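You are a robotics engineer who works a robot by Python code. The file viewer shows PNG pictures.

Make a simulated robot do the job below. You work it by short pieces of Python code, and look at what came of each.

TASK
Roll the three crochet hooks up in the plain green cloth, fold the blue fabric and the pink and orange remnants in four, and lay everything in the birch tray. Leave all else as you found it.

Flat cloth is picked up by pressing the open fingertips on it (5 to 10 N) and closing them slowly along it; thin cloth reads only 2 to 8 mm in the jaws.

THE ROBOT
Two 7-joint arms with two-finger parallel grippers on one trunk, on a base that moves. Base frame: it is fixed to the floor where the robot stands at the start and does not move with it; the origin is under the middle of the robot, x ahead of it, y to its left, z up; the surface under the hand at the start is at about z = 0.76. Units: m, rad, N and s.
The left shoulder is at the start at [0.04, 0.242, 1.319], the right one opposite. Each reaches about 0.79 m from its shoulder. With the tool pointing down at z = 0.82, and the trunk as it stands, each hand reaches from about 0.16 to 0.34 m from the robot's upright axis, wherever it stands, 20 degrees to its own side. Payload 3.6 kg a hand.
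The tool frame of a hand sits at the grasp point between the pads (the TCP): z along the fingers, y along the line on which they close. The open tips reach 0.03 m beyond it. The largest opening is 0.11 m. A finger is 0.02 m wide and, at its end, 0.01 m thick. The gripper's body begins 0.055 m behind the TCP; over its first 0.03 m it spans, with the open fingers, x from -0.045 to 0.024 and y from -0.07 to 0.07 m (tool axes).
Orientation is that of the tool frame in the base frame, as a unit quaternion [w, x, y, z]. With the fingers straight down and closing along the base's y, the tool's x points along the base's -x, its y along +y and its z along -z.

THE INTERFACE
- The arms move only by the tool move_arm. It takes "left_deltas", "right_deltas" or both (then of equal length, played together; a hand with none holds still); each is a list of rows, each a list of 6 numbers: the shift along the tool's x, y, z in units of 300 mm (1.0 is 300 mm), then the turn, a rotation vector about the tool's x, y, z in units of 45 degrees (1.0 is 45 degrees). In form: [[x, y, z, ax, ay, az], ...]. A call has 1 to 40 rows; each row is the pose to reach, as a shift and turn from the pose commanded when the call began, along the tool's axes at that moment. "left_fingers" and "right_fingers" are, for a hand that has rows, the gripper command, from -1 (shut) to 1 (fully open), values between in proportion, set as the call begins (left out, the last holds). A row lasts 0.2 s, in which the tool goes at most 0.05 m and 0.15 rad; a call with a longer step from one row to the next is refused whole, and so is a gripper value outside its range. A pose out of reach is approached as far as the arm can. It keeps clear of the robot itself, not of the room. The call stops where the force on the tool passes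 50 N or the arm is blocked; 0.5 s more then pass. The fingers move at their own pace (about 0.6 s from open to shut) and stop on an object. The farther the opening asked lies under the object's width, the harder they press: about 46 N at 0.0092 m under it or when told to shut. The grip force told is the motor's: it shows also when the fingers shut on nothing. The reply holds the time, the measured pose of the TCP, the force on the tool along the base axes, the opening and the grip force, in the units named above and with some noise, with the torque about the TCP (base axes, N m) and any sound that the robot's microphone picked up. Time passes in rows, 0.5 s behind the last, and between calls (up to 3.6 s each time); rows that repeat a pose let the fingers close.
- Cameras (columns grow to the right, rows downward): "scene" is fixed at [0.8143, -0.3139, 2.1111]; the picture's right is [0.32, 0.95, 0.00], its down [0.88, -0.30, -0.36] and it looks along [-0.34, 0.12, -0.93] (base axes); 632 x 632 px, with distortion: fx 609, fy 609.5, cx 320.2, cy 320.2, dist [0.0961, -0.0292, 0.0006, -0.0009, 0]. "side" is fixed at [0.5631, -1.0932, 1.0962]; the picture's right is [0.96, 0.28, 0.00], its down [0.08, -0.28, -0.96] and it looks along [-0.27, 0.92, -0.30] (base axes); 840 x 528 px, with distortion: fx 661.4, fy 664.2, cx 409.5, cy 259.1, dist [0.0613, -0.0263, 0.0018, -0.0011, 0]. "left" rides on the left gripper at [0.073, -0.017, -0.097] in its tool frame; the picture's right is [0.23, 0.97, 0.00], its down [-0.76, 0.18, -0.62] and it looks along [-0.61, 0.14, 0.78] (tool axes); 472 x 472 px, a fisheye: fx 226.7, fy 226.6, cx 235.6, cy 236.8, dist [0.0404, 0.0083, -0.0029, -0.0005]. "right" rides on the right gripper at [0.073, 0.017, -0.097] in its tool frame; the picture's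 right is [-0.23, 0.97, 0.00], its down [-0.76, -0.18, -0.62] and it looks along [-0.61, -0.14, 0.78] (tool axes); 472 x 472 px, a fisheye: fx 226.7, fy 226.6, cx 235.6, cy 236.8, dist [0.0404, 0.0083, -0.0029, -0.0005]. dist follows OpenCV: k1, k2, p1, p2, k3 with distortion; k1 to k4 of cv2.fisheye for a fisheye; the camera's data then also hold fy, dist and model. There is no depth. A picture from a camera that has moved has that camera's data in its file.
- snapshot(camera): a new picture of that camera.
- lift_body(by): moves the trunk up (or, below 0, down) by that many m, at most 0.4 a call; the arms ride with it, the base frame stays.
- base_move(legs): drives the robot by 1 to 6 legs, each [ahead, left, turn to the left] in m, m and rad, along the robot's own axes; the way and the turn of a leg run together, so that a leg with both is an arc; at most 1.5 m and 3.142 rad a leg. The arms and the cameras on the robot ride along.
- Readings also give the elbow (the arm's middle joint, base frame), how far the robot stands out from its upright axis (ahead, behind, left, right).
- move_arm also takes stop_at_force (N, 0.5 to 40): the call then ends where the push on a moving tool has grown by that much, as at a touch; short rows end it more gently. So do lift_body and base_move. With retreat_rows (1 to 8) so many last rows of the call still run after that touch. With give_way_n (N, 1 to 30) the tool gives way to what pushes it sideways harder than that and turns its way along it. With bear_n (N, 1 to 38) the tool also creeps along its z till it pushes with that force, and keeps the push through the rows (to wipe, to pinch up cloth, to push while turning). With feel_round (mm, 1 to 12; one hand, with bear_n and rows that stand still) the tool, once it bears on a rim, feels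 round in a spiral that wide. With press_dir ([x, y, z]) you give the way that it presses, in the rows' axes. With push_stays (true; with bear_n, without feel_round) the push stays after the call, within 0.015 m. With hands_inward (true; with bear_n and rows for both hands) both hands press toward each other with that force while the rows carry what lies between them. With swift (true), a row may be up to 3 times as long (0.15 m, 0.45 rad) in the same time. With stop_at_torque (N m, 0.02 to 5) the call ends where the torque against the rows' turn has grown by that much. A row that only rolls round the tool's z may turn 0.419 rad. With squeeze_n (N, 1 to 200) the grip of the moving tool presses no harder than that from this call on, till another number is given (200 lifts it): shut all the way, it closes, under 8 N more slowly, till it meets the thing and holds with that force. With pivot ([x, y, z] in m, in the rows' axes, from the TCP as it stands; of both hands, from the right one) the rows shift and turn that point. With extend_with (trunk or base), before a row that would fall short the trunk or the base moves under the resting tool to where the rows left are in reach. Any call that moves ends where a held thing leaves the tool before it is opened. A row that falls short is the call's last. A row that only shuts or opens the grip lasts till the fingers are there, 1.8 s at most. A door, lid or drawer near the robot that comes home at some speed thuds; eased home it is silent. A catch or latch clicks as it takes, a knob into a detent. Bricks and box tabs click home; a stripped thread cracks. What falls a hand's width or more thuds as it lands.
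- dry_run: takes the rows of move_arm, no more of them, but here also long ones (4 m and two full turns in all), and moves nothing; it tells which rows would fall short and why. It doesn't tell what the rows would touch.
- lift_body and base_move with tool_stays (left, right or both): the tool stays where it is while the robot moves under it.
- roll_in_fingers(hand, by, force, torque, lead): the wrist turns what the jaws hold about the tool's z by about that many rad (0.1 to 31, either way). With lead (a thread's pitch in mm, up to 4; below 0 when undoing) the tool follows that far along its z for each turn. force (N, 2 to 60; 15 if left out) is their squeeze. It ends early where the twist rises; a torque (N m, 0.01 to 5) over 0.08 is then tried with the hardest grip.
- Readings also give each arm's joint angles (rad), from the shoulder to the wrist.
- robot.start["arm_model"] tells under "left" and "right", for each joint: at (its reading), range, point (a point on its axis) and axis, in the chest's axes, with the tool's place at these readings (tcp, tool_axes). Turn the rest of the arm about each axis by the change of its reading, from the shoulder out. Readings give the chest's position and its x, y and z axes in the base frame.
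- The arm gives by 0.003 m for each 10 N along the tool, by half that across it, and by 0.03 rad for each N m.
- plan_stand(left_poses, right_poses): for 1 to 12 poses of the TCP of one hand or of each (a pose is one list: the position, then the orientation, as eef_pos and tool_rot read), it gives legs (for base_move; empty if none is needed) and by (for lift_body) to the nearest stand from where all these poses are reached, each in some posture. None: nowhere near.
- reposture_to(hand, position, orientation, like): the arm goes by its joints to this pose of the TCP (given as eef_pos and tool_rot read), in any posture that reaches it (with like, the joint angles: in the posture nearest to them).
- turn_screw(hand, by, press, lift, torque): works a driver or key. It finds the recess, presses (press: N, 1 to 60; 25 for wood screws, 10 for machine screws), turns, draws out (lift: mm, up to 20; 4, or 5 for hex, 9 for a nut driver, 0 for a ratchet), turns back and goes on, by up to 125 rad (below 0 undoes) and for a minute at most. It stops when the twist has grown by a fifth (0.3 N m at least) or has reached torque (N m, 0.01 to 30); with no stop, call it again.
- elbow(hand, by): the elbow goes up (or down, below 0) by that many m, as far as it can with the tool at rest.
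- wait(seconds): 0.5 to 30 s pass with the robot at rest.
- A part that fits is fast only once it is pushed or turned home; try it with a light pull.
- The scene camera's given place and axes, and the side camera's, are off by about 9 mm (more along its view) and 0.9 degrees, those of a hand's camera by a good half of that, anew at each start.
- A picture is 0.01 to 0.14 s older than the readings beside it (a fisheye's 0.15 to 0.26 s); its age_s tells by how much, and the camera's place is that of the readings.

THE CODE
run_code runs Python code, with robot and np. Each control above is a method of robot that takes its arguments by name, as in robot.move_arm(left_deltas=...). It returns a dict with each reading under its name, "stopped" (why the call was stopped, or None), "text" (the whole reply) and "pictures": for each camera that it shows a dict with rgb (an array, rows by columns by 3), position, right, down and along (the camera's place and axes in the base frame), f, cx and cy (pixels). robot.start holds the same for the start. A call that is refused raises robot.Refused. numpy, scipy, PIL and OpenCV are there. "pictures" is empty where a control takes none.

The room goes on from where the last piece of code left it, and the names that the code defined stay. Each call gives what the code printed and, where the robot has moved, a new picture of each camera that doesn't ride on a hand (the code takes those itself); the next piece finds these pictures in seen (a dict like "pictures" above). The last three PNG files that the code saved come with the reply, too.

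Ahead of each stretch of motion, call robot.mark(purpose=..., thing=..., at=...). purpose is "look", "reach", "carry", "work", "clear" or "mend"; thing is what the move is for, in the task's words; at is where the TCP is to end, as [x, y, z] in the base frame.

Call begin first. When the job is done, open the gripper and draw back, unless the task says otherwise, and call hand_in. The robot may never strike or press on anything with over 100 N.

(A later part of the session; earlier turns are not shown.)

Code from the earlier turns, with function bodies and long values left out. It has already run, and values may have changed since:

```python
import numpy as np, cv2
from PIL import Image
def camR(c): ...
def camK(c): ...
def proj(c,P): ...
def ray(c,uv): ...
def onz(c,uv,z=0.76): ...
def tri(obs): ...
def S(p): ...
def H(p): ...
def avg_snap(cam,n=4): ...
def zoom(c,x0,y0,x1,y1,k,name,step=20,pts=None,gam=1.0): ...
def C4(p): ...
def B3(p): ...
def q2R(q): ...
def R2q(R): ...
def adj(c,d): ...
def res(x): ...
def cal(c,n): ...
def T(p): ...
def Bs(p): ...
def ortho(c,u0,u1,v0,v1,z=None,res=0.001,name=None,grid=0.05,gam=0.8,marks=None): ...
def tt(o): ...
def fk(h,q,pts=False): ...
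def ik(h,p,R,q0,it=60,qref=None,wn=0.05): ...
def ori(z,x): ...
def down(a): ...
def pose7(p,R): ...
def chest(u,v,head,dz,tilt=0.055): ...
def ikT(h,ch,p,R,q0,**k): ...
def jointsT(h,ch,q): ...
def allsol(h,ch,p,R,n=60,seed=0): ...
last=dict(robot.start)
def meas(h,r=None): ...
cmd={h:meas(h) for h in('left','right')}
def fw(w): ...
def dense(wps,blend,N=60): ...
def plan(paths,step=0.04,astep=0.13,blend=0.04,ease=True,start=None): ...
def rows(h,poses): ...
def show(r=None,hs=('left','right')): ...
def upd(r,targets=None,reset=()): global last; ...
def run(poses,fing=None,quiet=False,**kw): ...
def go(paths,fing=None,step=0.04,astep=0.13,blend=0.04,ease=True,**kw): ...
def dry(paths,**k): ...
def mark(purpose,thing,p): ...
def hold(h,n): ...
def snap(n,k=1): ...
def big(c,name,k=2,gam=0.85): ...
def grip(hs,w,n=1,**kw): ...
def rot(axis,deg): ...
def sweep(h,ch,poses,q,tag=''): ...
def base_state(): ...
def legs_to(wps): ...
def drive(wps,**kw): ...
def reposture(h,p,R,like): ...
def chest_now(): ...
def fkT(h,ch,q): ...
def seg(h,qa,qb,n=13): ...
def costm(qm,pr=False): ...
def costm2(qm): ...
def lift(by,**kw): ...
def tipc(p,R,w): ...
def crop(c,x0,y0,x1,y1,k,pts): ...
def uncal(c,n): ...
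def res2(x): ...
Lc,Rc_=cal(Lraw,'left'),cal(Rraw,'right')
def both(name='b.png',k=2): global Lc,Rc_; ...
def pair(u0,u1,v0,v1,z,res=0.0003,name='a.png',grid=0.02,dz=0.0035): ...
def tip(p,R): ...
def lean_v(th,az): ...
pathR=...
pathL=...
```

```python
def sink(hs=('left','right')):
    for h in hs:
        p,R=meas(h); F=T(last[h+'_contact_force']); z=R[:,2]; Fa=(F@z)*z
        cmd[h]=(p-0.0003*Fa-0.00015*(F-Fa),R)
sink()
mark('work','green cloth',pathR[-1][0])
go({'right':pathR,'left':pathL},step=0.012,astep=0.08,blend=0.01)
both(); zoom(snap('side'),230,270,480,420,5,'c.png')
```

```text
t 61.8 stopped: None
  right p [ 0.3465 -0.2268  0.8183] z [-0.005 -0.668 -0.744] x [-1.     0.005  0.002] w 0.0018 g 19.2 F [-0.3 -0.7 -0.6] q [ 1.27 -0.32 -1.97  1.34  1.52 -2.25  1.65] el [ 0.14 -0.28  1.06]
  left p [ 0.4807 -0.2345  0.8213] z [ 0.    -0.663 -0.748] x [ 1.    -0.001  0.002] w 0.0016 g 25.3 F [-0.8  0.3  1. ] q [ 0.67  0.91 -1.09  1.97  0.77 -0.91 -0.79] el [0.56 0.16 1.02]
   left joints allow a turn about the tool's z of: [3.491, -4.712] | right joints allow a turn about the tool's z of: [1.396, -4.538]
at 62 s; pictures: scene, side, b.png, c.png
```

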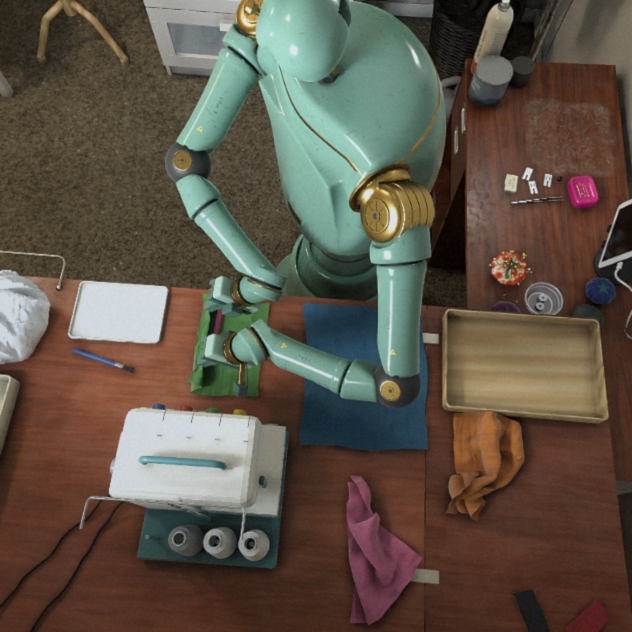

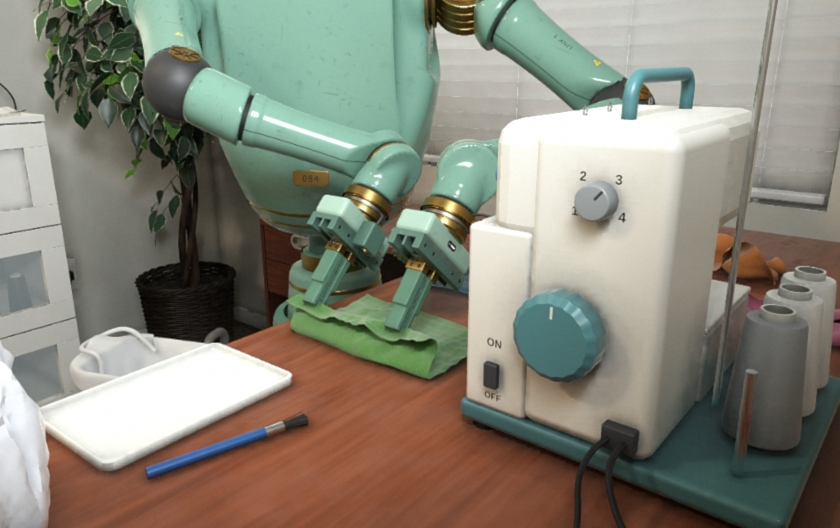

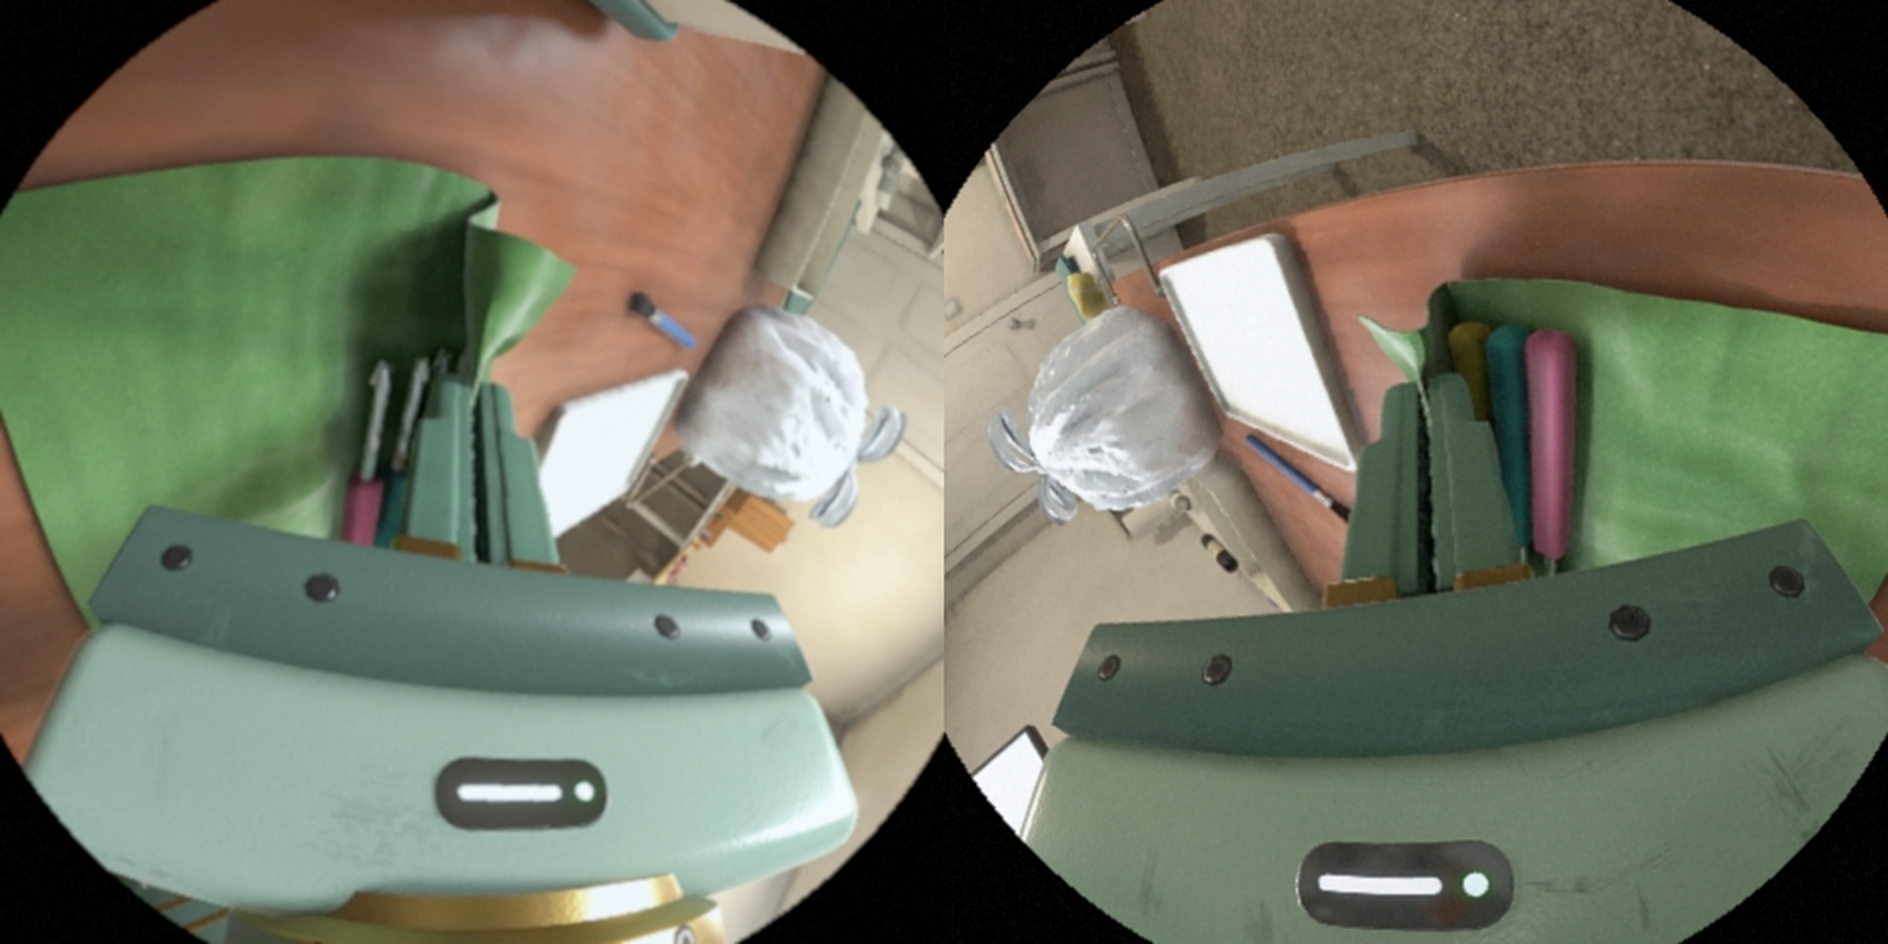

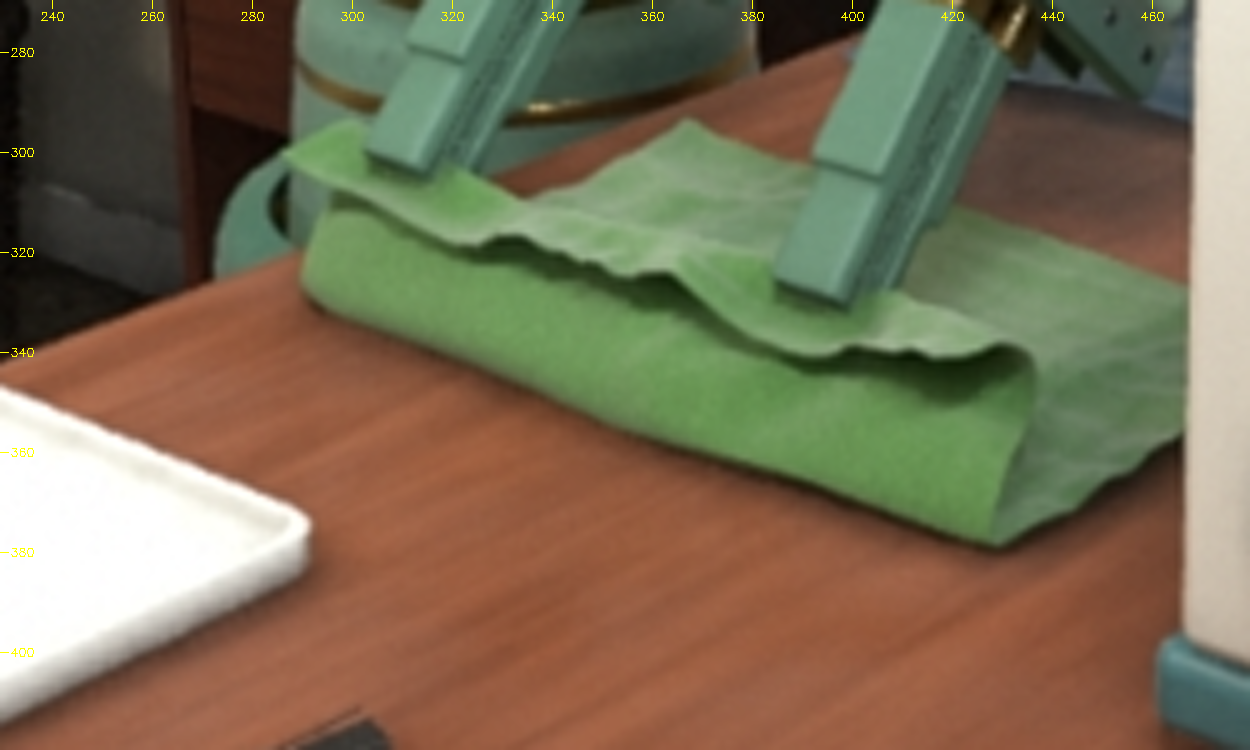

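```python
pair(0.29,0.56,-0.32,-0.08,0.768)
zoom(Rc_,190,120,340,300,6,'b.png',gam=0.6)
print(T(Rc_['position']))
```

```text
[ 0.2782 -0.1564  0.8769]
at 62 s; pictures: a.png, b.png
```

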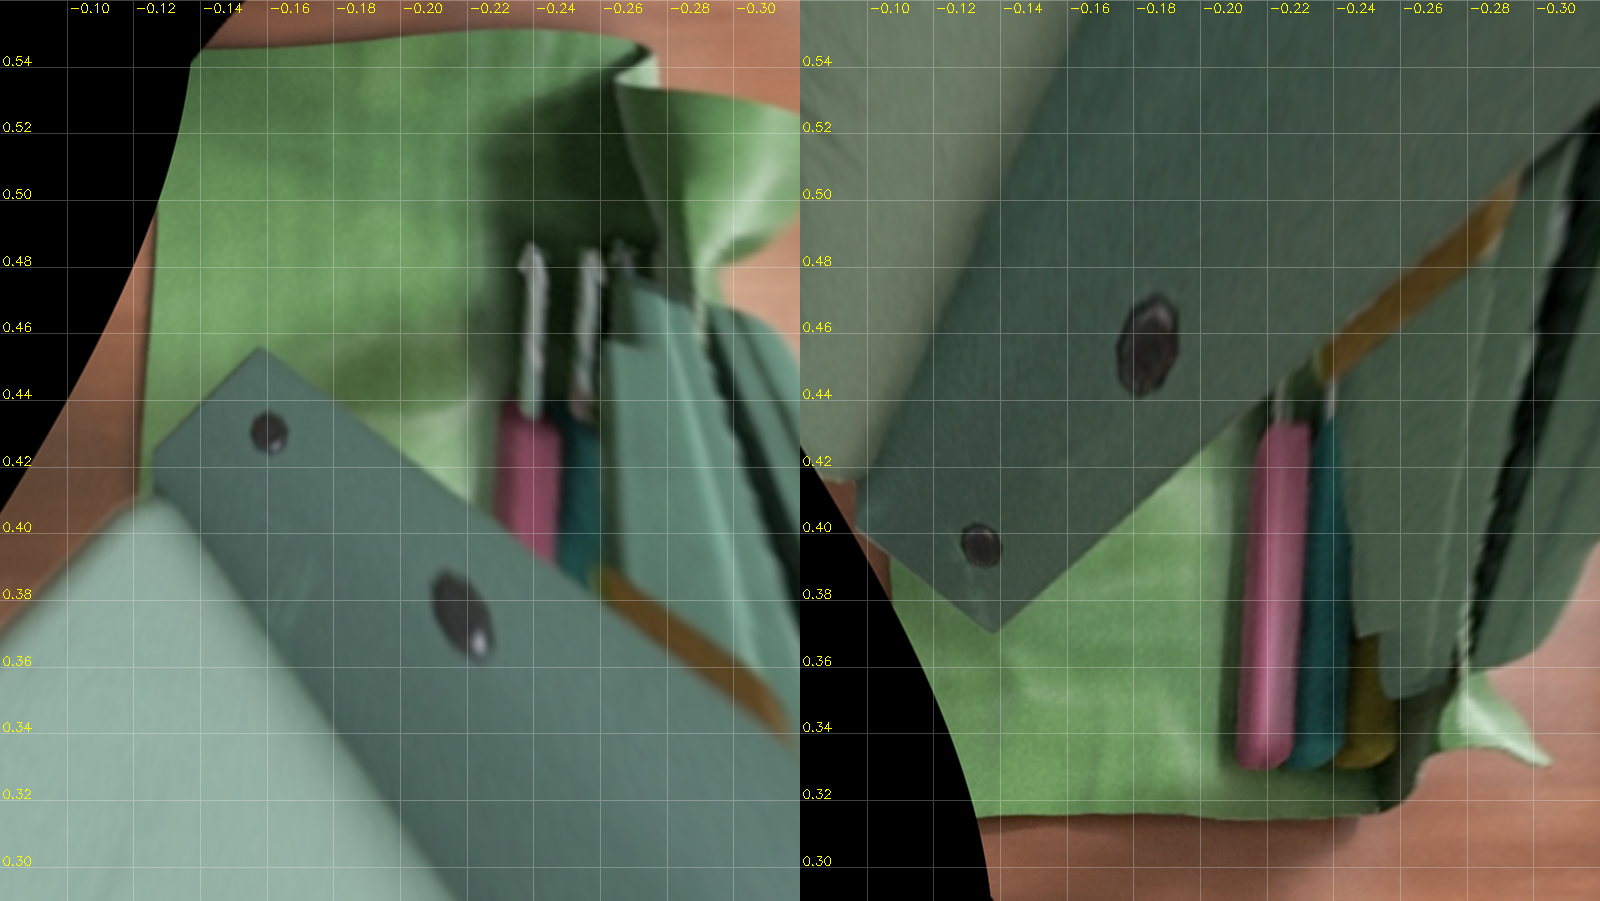

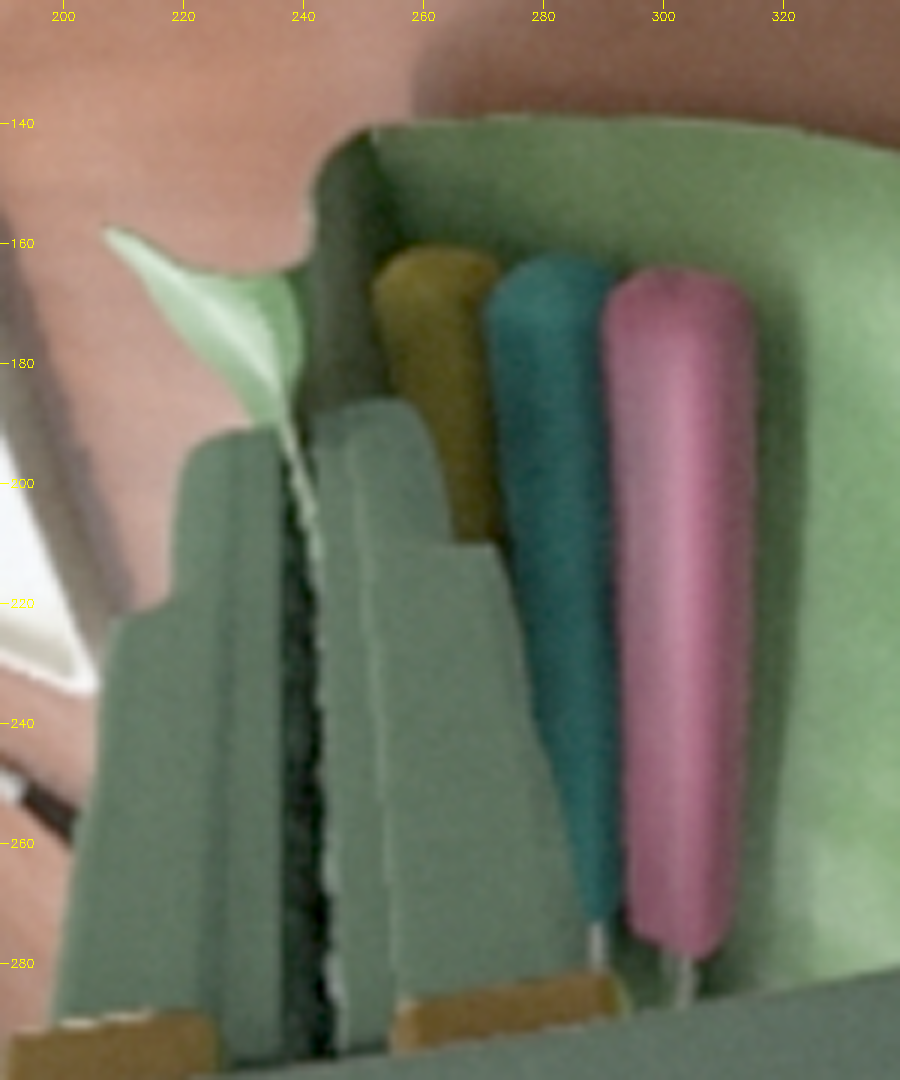

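```python
pathR=[tip([0.346,-0.237,0.791],lean_v(44,180)),tip([0.346,-0.230,0.784],lean_v(45,180))]
pathL=[tip([0.480,-0.245,0.793],lean_v(44,0)),tip([0.480,-0.237,0.786],lean_v(45,0))]
mark('work','green cloth',pathR[-1][0])
go({'right':pathR,'left':pathL},step=0.008,astep=0.08,blend=0.005)
both('a.png')
pathR=[tip([0.346,-0.226,0.788],lean_v(36,180)),tip([0.346,-0.220,0.790],lean_v(25,180))]
pathL=[tip([0.480,-0.233,0.790],lean_v(36,0)),tip([0.480,-0.227,0.792],lean_v(25,0))]
go({'right':pathR,'left':pathL},{'right':0.022,'left':0.022},step=0.008,astep=0.09,blend=0.005)
both(); zoom(snap('side'),230,270,480,420,5,'c.png')
```

```text
t 63.0 stopped: None
  right p [ 0.3458 -0.2085  0.8047] z [-0.001 -0.704 -0.711] x [-1.    -0.     0.001] w 0.0018 g 18.9 F [ 0.  -0.5 -0.3] q [ 1.17 -0.36 -1.98  1.27  1.47 -2.33  1.69] el [ 0.14 -0.25  1.04]
  left p [ 0.4806 -0.216   0.8071] z [-0.004 -0.704 -0.71 ] x [ 1.    -0.001 -0.005] w 0.0016 g 25.1 F [-1.3  0.9  1.3] q [ 0.56  0.95 -1.06  1.98  0.63 -0.77 -0.79] el [0.56 0.19 1.02]
   left joints allow a turn about the tool's z of: [3.665, -4.712] | right joints allow a turn about the tool's z of: [1.571, -4.712]
t 64.3 stopped: None
  right p [ 0.3457 -0.208   0.8164] z [ 0.    -0.42  -0.907] x [-1.    -0.001 -0.   ] w 0.0219 g 0.1 F [-0.1 -0.4 -0.4] q [ 1.21 -0.2  -1.78  1.42  1.49 -2.11  1.45] el [ 0.12 -0.3   1.05]
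  left p [ 0.4807 -0.2146  0.8193] z [-0.001 -0.421 -0.907] x [ 1.     0.002 -0.002] w 0.0216 g 0.1 F [-0.8  0.6  0.4] q [ 0.82  0.89 -1.16  1.96  1.13 -1.28 -0.75] el [0.57 0.14 1.04]
   left joints allow a turn about the tool's z of: [2.443, -4.363] | right joints allow a turn about the tool's z of: [1.571, -4.363]
at 64 s; pictures: scene, side, a.png, b.png, c.png
```

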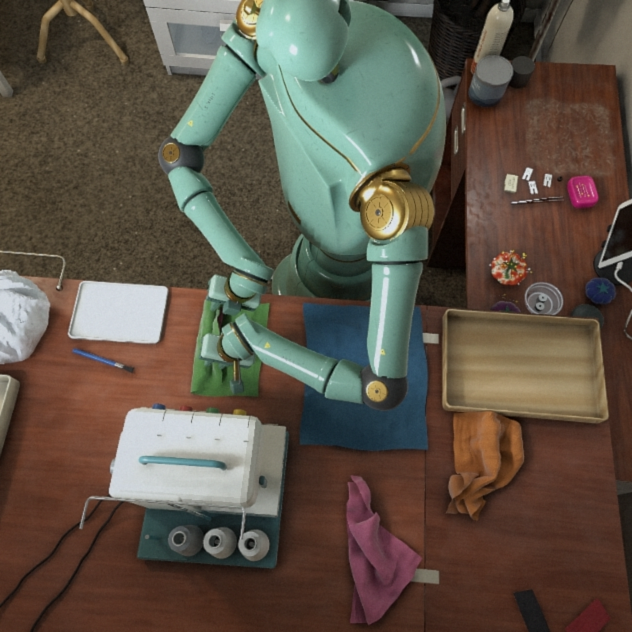

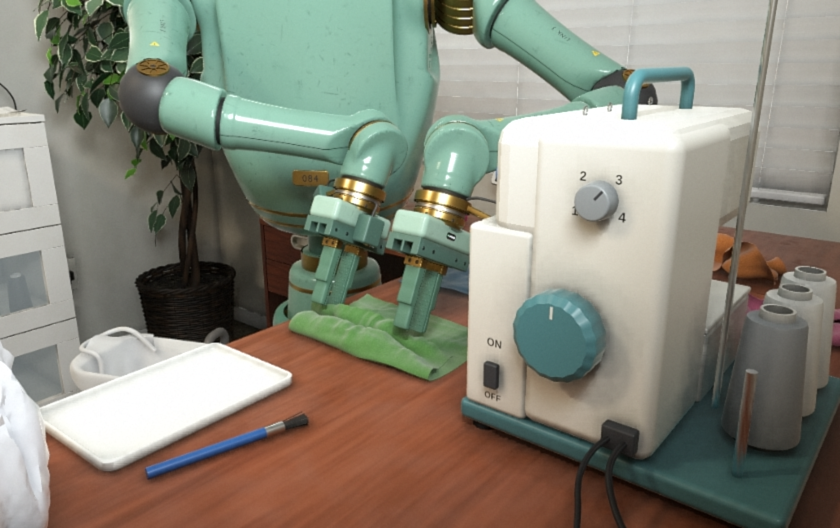

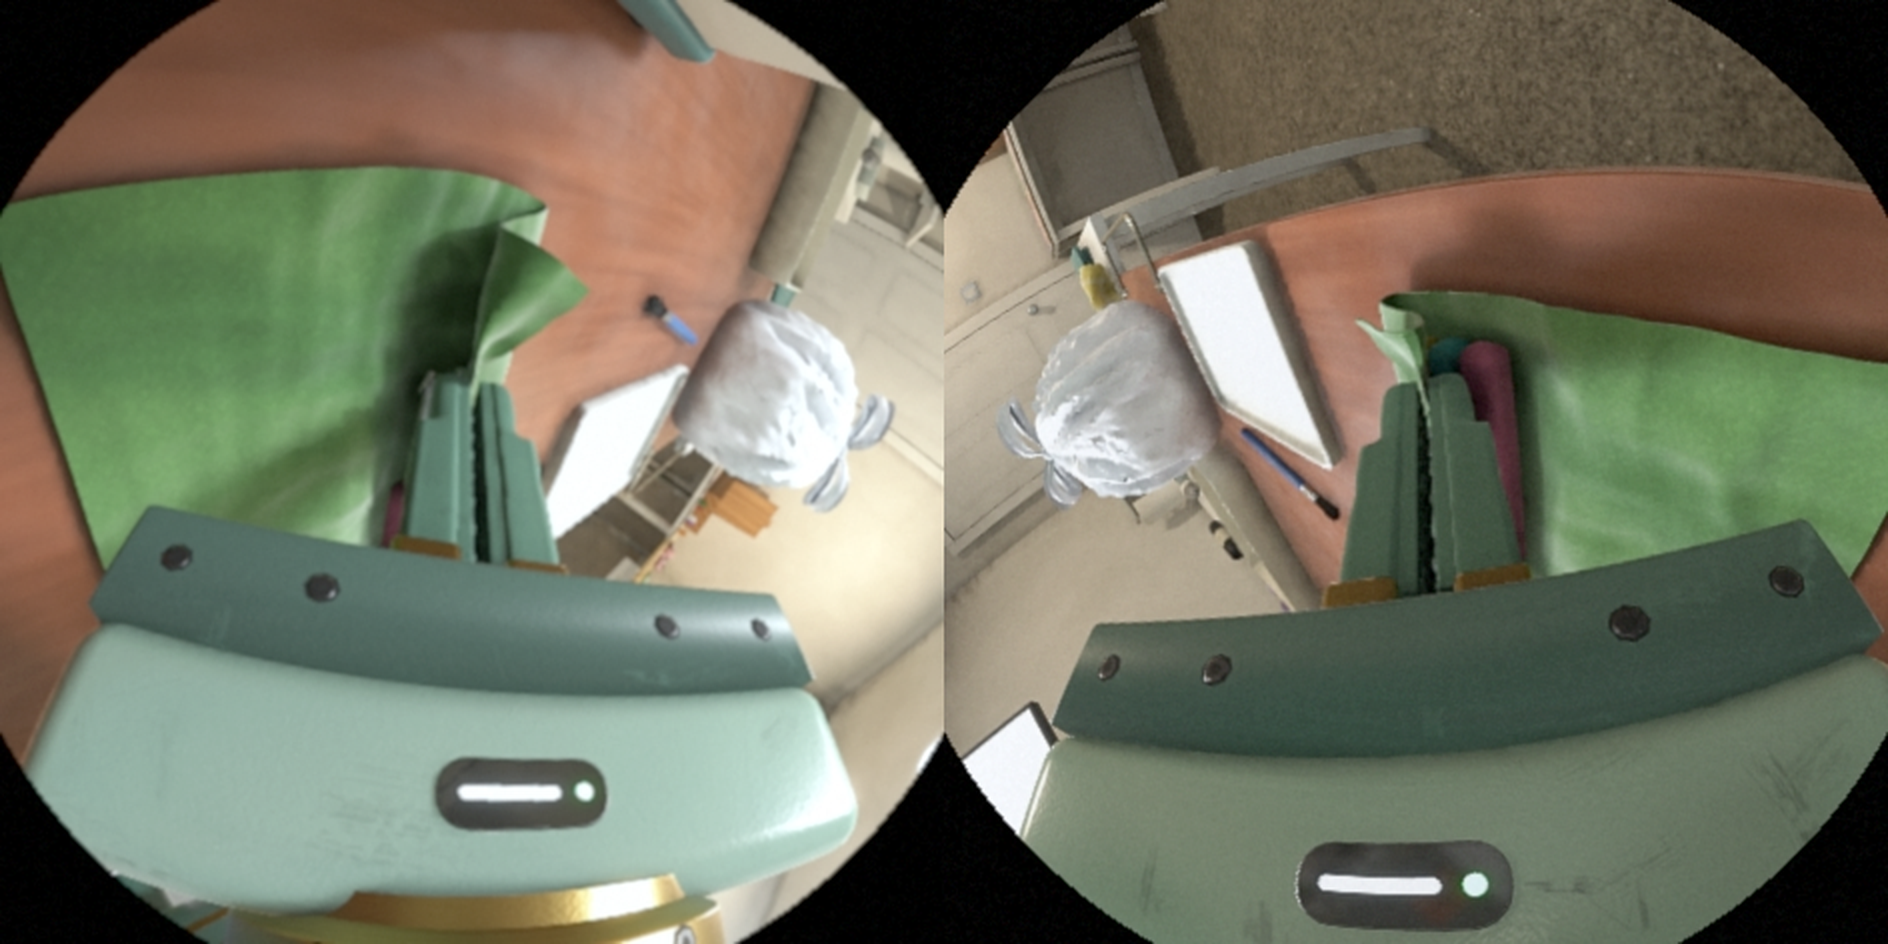

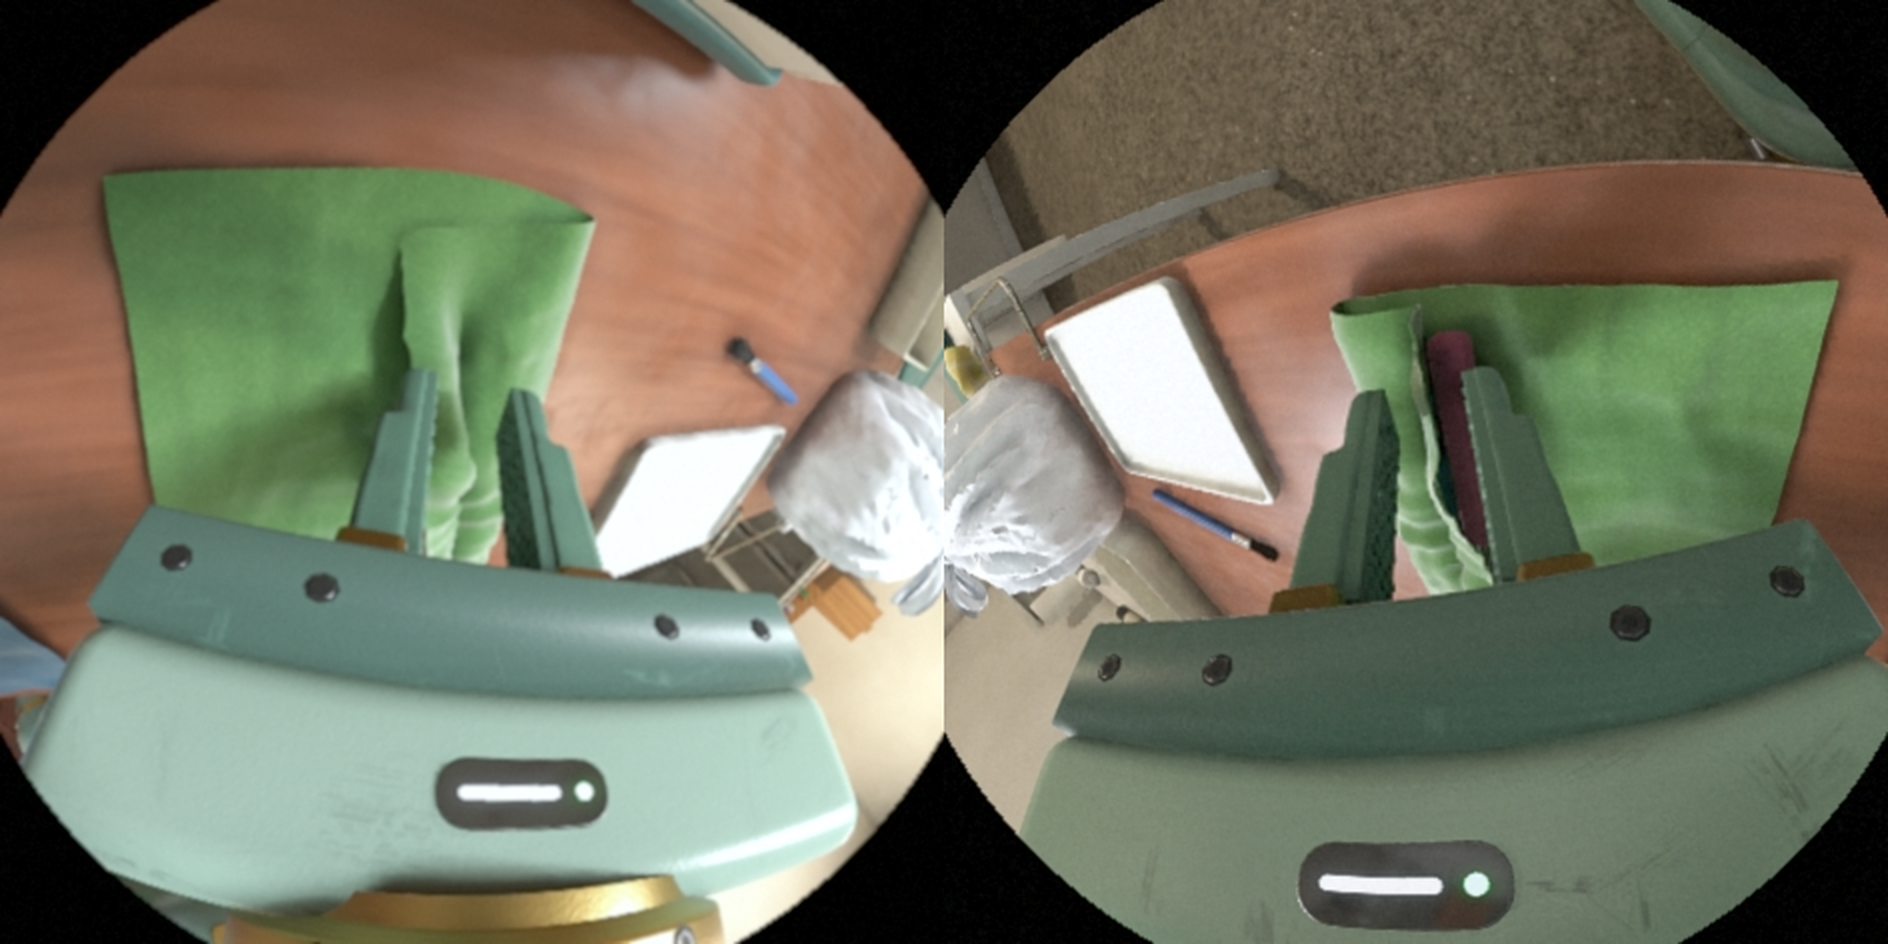

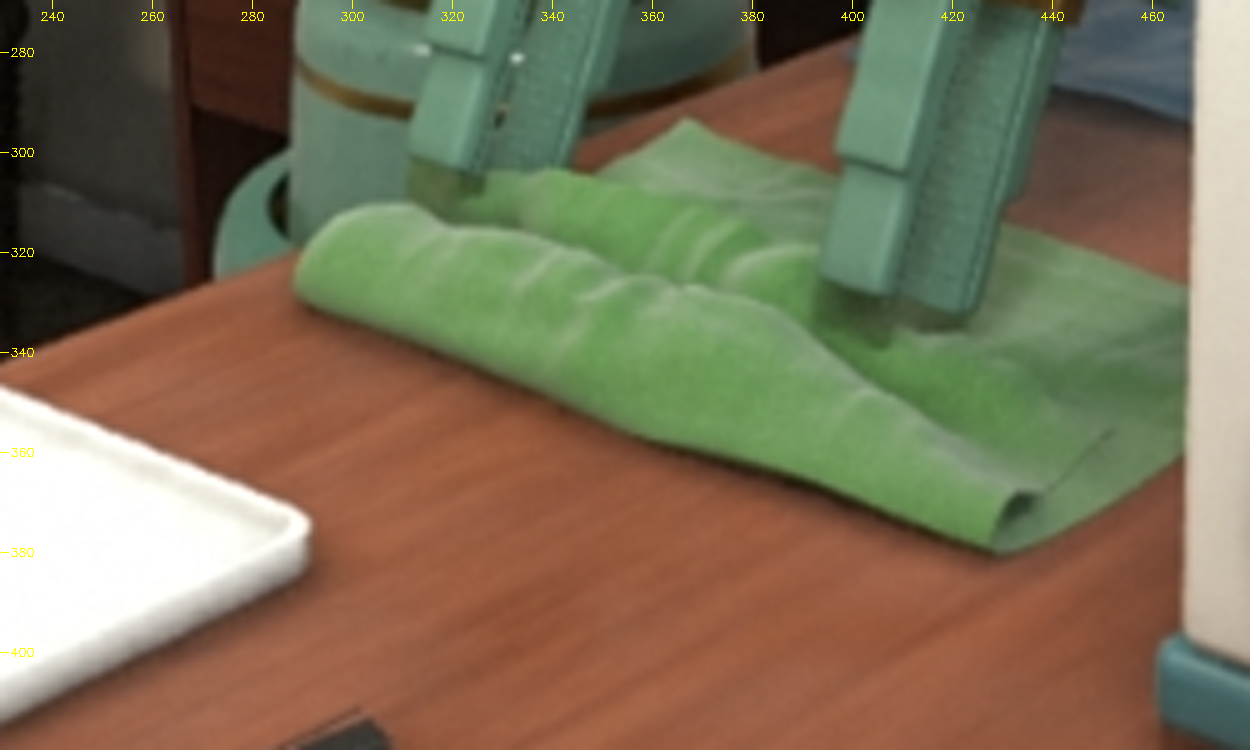

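```python
pathR=[tip([0.352,-0.230,0.786],lean_v(10,180)),tip([0.354,-0.229,0.7775],lean_v(0,180)),tip([0.354,-0.205,0.7755],down(180)),tip([0.354,-0.188,0.774],down(180)),tip([0.350,-0.160,0.79],down(180)),tip([0.348,-0.130,0.80],down(180))]
pathL=[tip([0.474,-0.237,0.790],lean_v(10,0)),tip([0.472,-0.237,0.780],lean_v(0,0)),tip([0.472,-0.213,0.778],down(0)),tip([0.472,-0.196,0.777],down(0)),tip([0.480,-0.170,0.793],down(0)),tip([0.485,-0.142,0.803],down(0))]
mark('work','green cloth',pathR[-1][0])
go({'right':pathR,'left':pathL},step=0.011,astep=0.12,blend=0.006)
both(); zoom(snap('side'),230,270,480,420,5,'c.png'); pair(0.29,0.56,-0.30,-0.08,0.762)
```

```text
t 67.9 stopped: None
  right p [ 0.3484 -0.13    0.8291] z [-0.004 -0.003 -1.   ] x [-1.    -0.002  0.004] w 0.0219 g 0.0 F [ 0.  -0.3 -0.4] q [ 1.14 -0.19 -1.63  1.48  1.64 -1.92  1.31] el [ 0.11 -0.29  1.03]
  left p [ 0.4853 -0.1418  0.8327] z [-0.002  0.002 -1.   ] x [ 1.     0.002 -0.002] w 0.0216 g 0.1 F [-0.2  0.3 -0.2] q [ 1.    0.92 -1.29  2.    1.62 -1.78 -0.56] el [0.59 0.13 1.07]
   left joints allow a turn about the tool's z of: [2.443, -3.491] | right joints allow a turn about the tool's z of: [1.745, -4.189]
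at 68 s; pictures: scene, side, b.png, c.png, a.png
```

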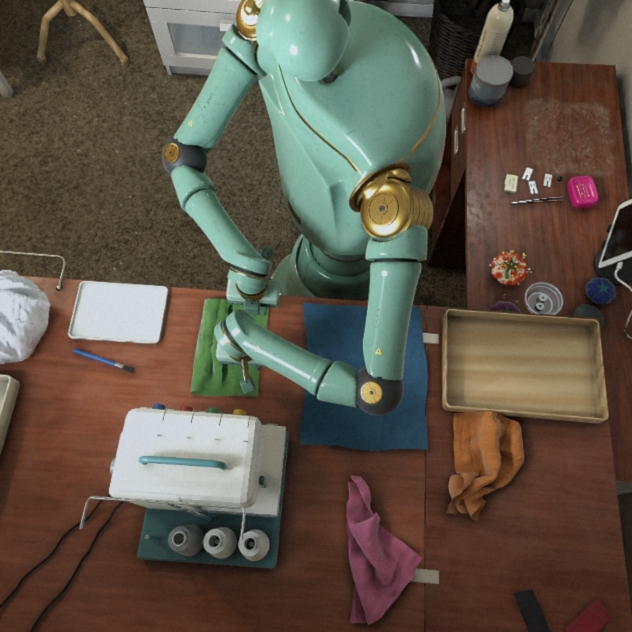

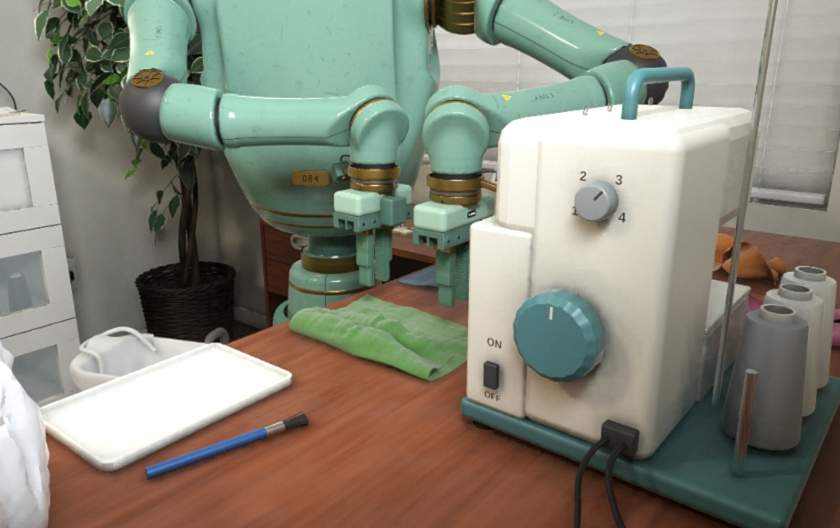

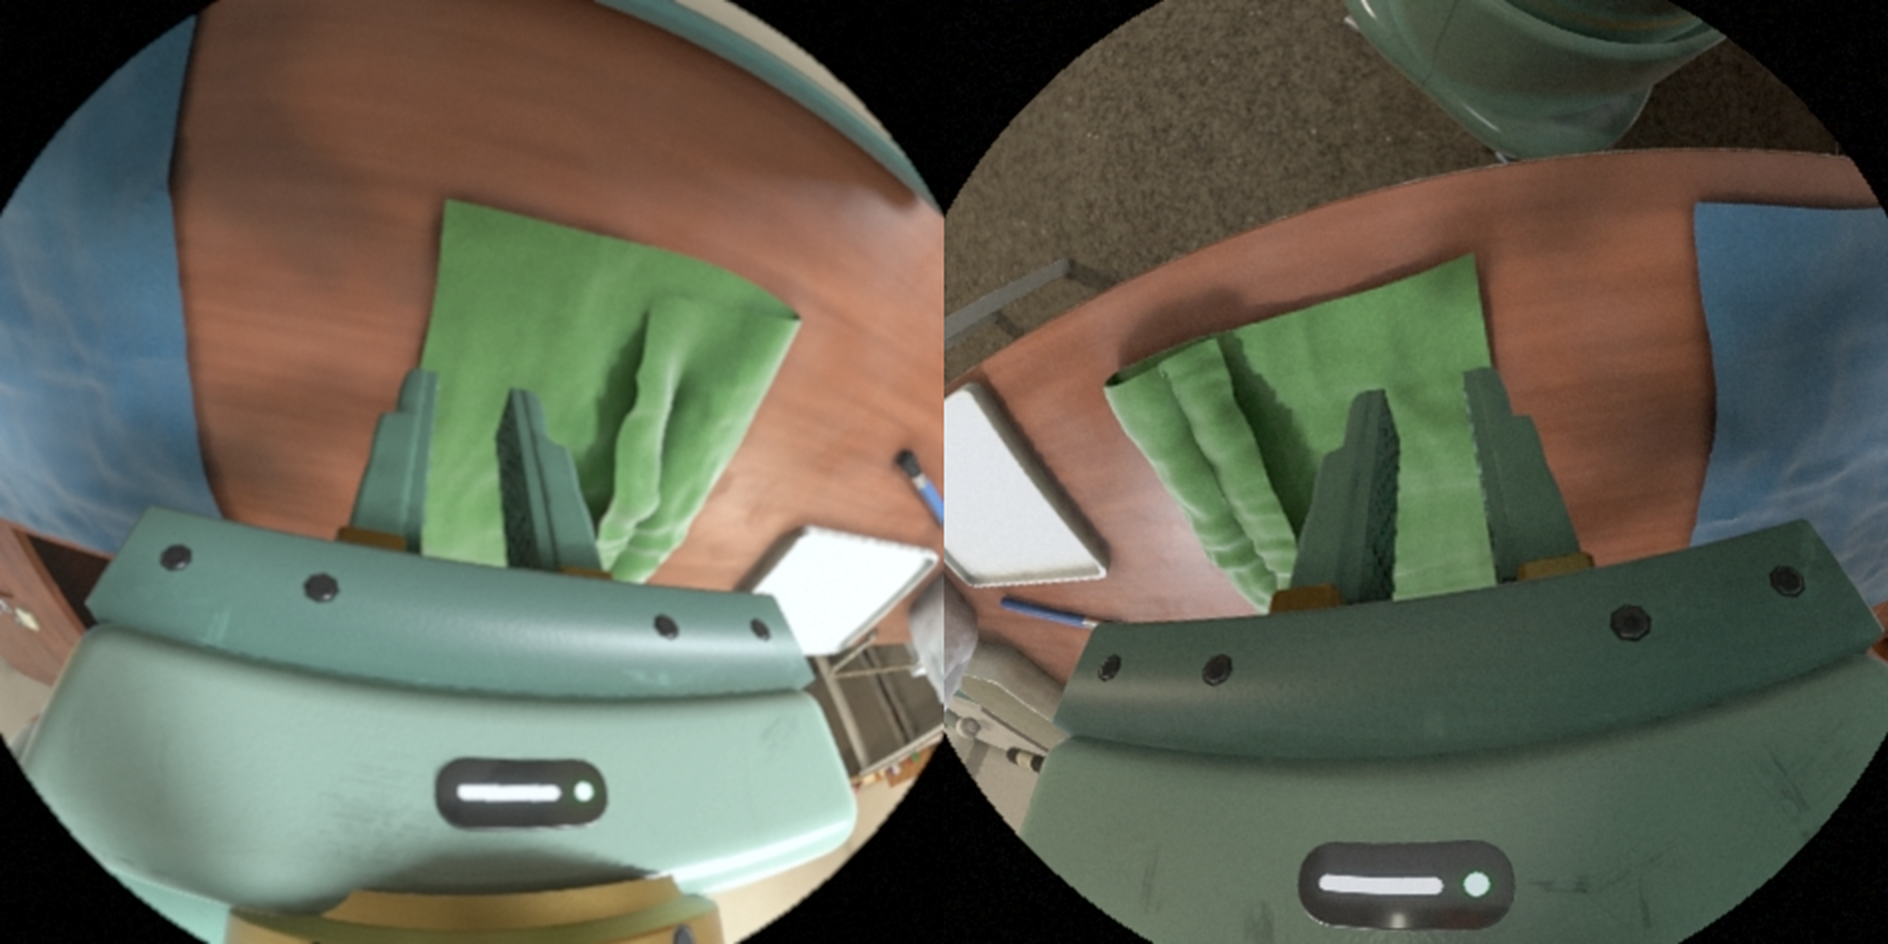

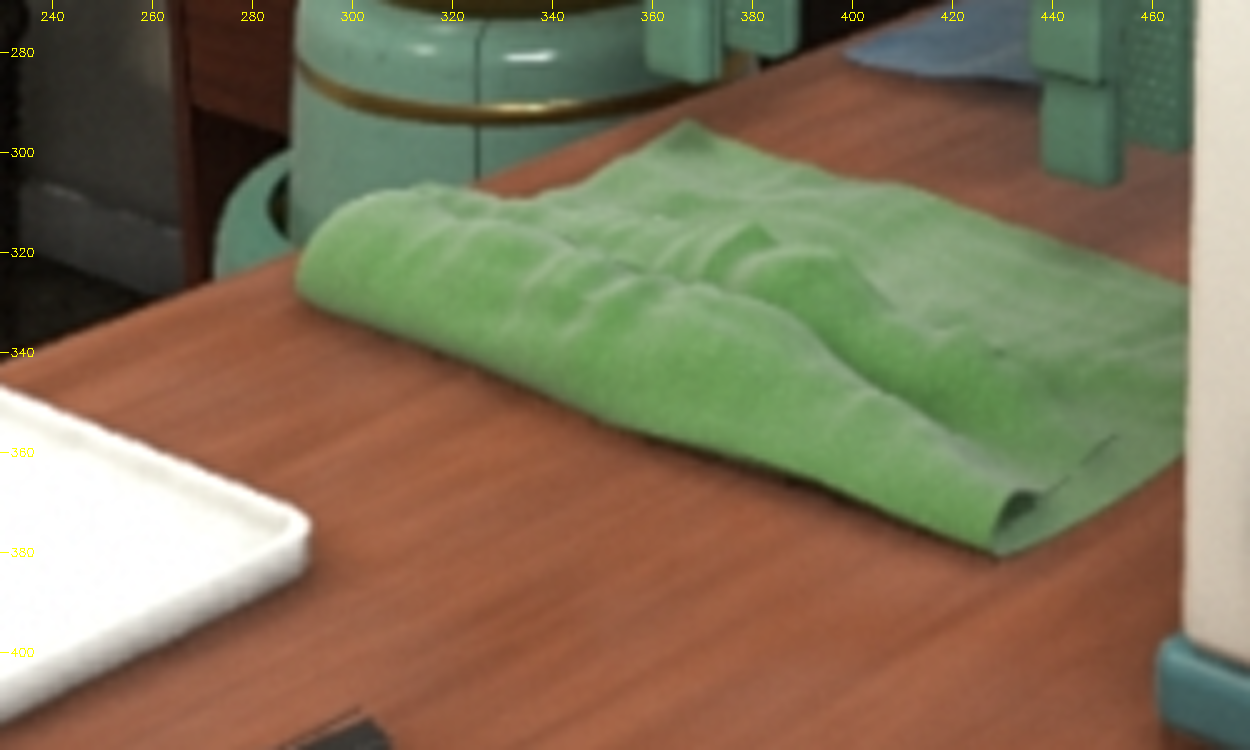

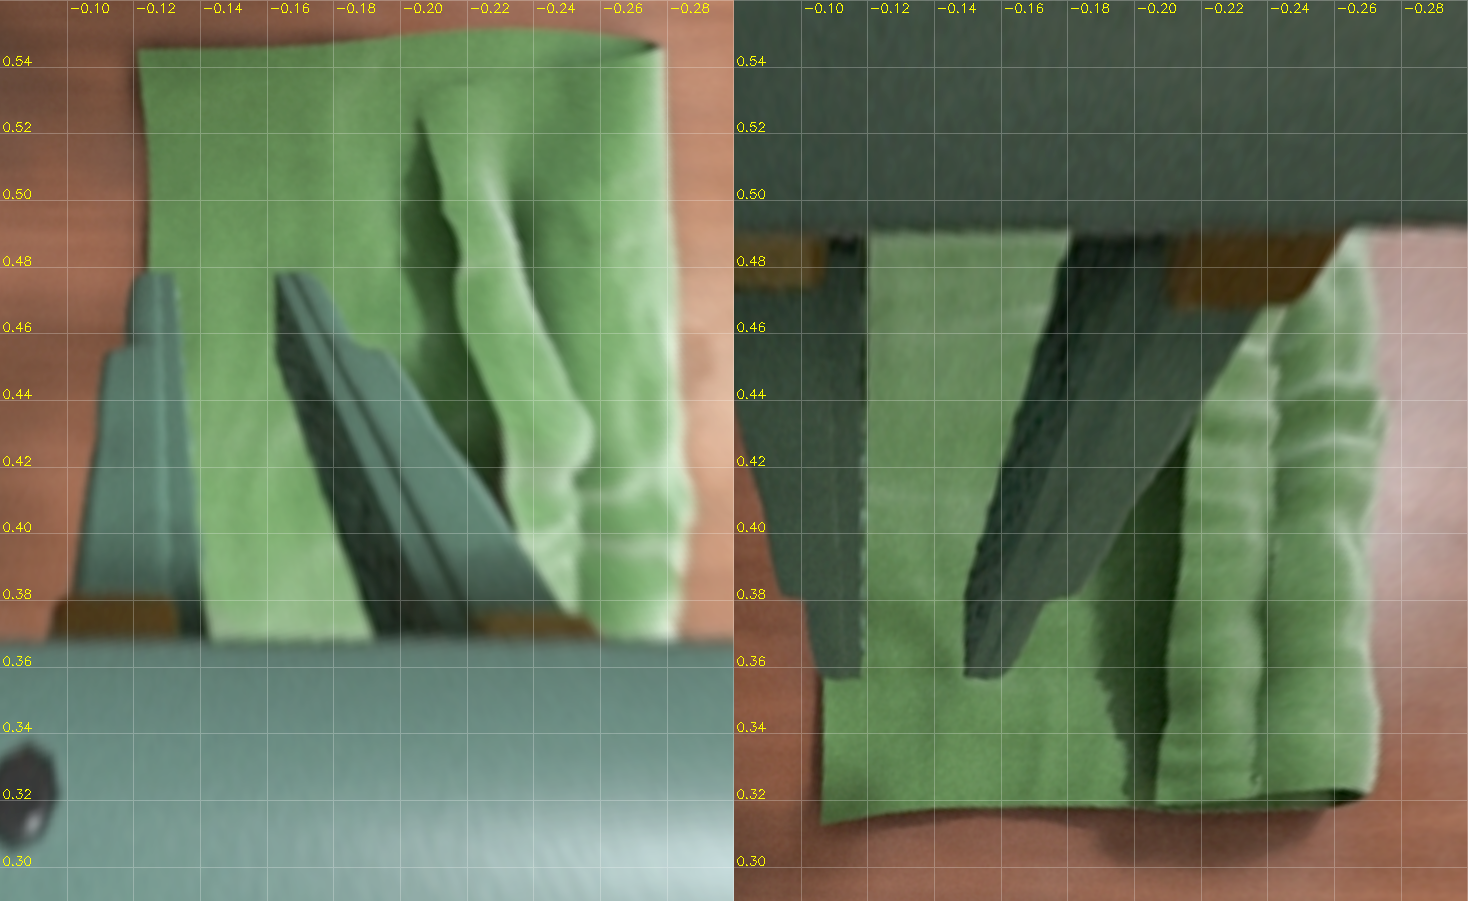

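```python
def pinch(poses,w,force=7,sq=20,n=8,step=0.025):
    hs=tuple(poses)
    go({h:(v if isinstance(v,list) else [v]) for h,v in poses.items()},{h:w for h in hs} if w else None,step=step,quiet=True)
    run({h:hold(h,5) for h in hs},bear_n=force,push_stays=True)
    r=grip(hs,0.0,n=n,bear_n=force,squeeze_n=sq); sink(hs); return r
mark('reach','green cloth',[0.348,-0.1265,0.79])
pinch({'right':([0.348,-0.1265,0.795],down(180)),'left':([0.486,-0.1435,0.798],down(0))},0.025,n=7)
both(); pair(0.29,0.56,-0.30,-0.08,0.772)
```

```text
t 70.0 stopped: None
  right p [ 0.348  -0.1264  0.7922] z [-0.003  0.004 -1.   ] x [-1.     0.004  0.003] w 0.0246 g 0.0 F [-1.5 -0.6  6.6] q [ 1.07 -0.2  -1.66  1.39  1.53 -1.83  1.22] el [ 0.11 -0.28  1.02]
  left p [ 0.4863 -0.1441  0.7933] z [ 0.  0. -1.] x [1.    0.002 0.   ] w 0.0246 g 0.1 F [-0.5 -0.2  6.3] q [ 0.93  0.88 -1.3   1.9   1.51 -1.68 -0.64] el [0.58 0.12 1.05]
   left joints allow a turn about the tool's z of: [2.269, -3.665] | right joints allow a turn about the tool's z of: [1.745, -4.189]
t 72.9 stopped: None
  right p [ 0.3478 -0.1259  0.7919] z [ 0.  0. -1.] x [-1.    -0.002  0.   ] w 0.0 g 20.9 F [-1.7 -0.5  9.8] q [ 1.07 -0.2  -1.66  1.39  1.52 -1.83  1.22] el [ 0.11 -0.28  1.02]
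  left p [ 0.4862 -0.144   0.7933] z [ 0.004 -0.001 -1.   ] x [1.    0.    0.004] w 0.0018 g 19.2 F [-0.1 -0.8  4.5] q [ 0.93  0.88 -1.3   1.9   1.51 -1.68 -0.64] el [0.58 0.12 1.05]
   left joints allow a turn about the tool's z of: [2.269, -3.665] | right joints allow a turn about the tool's z of: [1.745, -4.189]
at 73 s; pictures: scene, side, b.png, a.png
```

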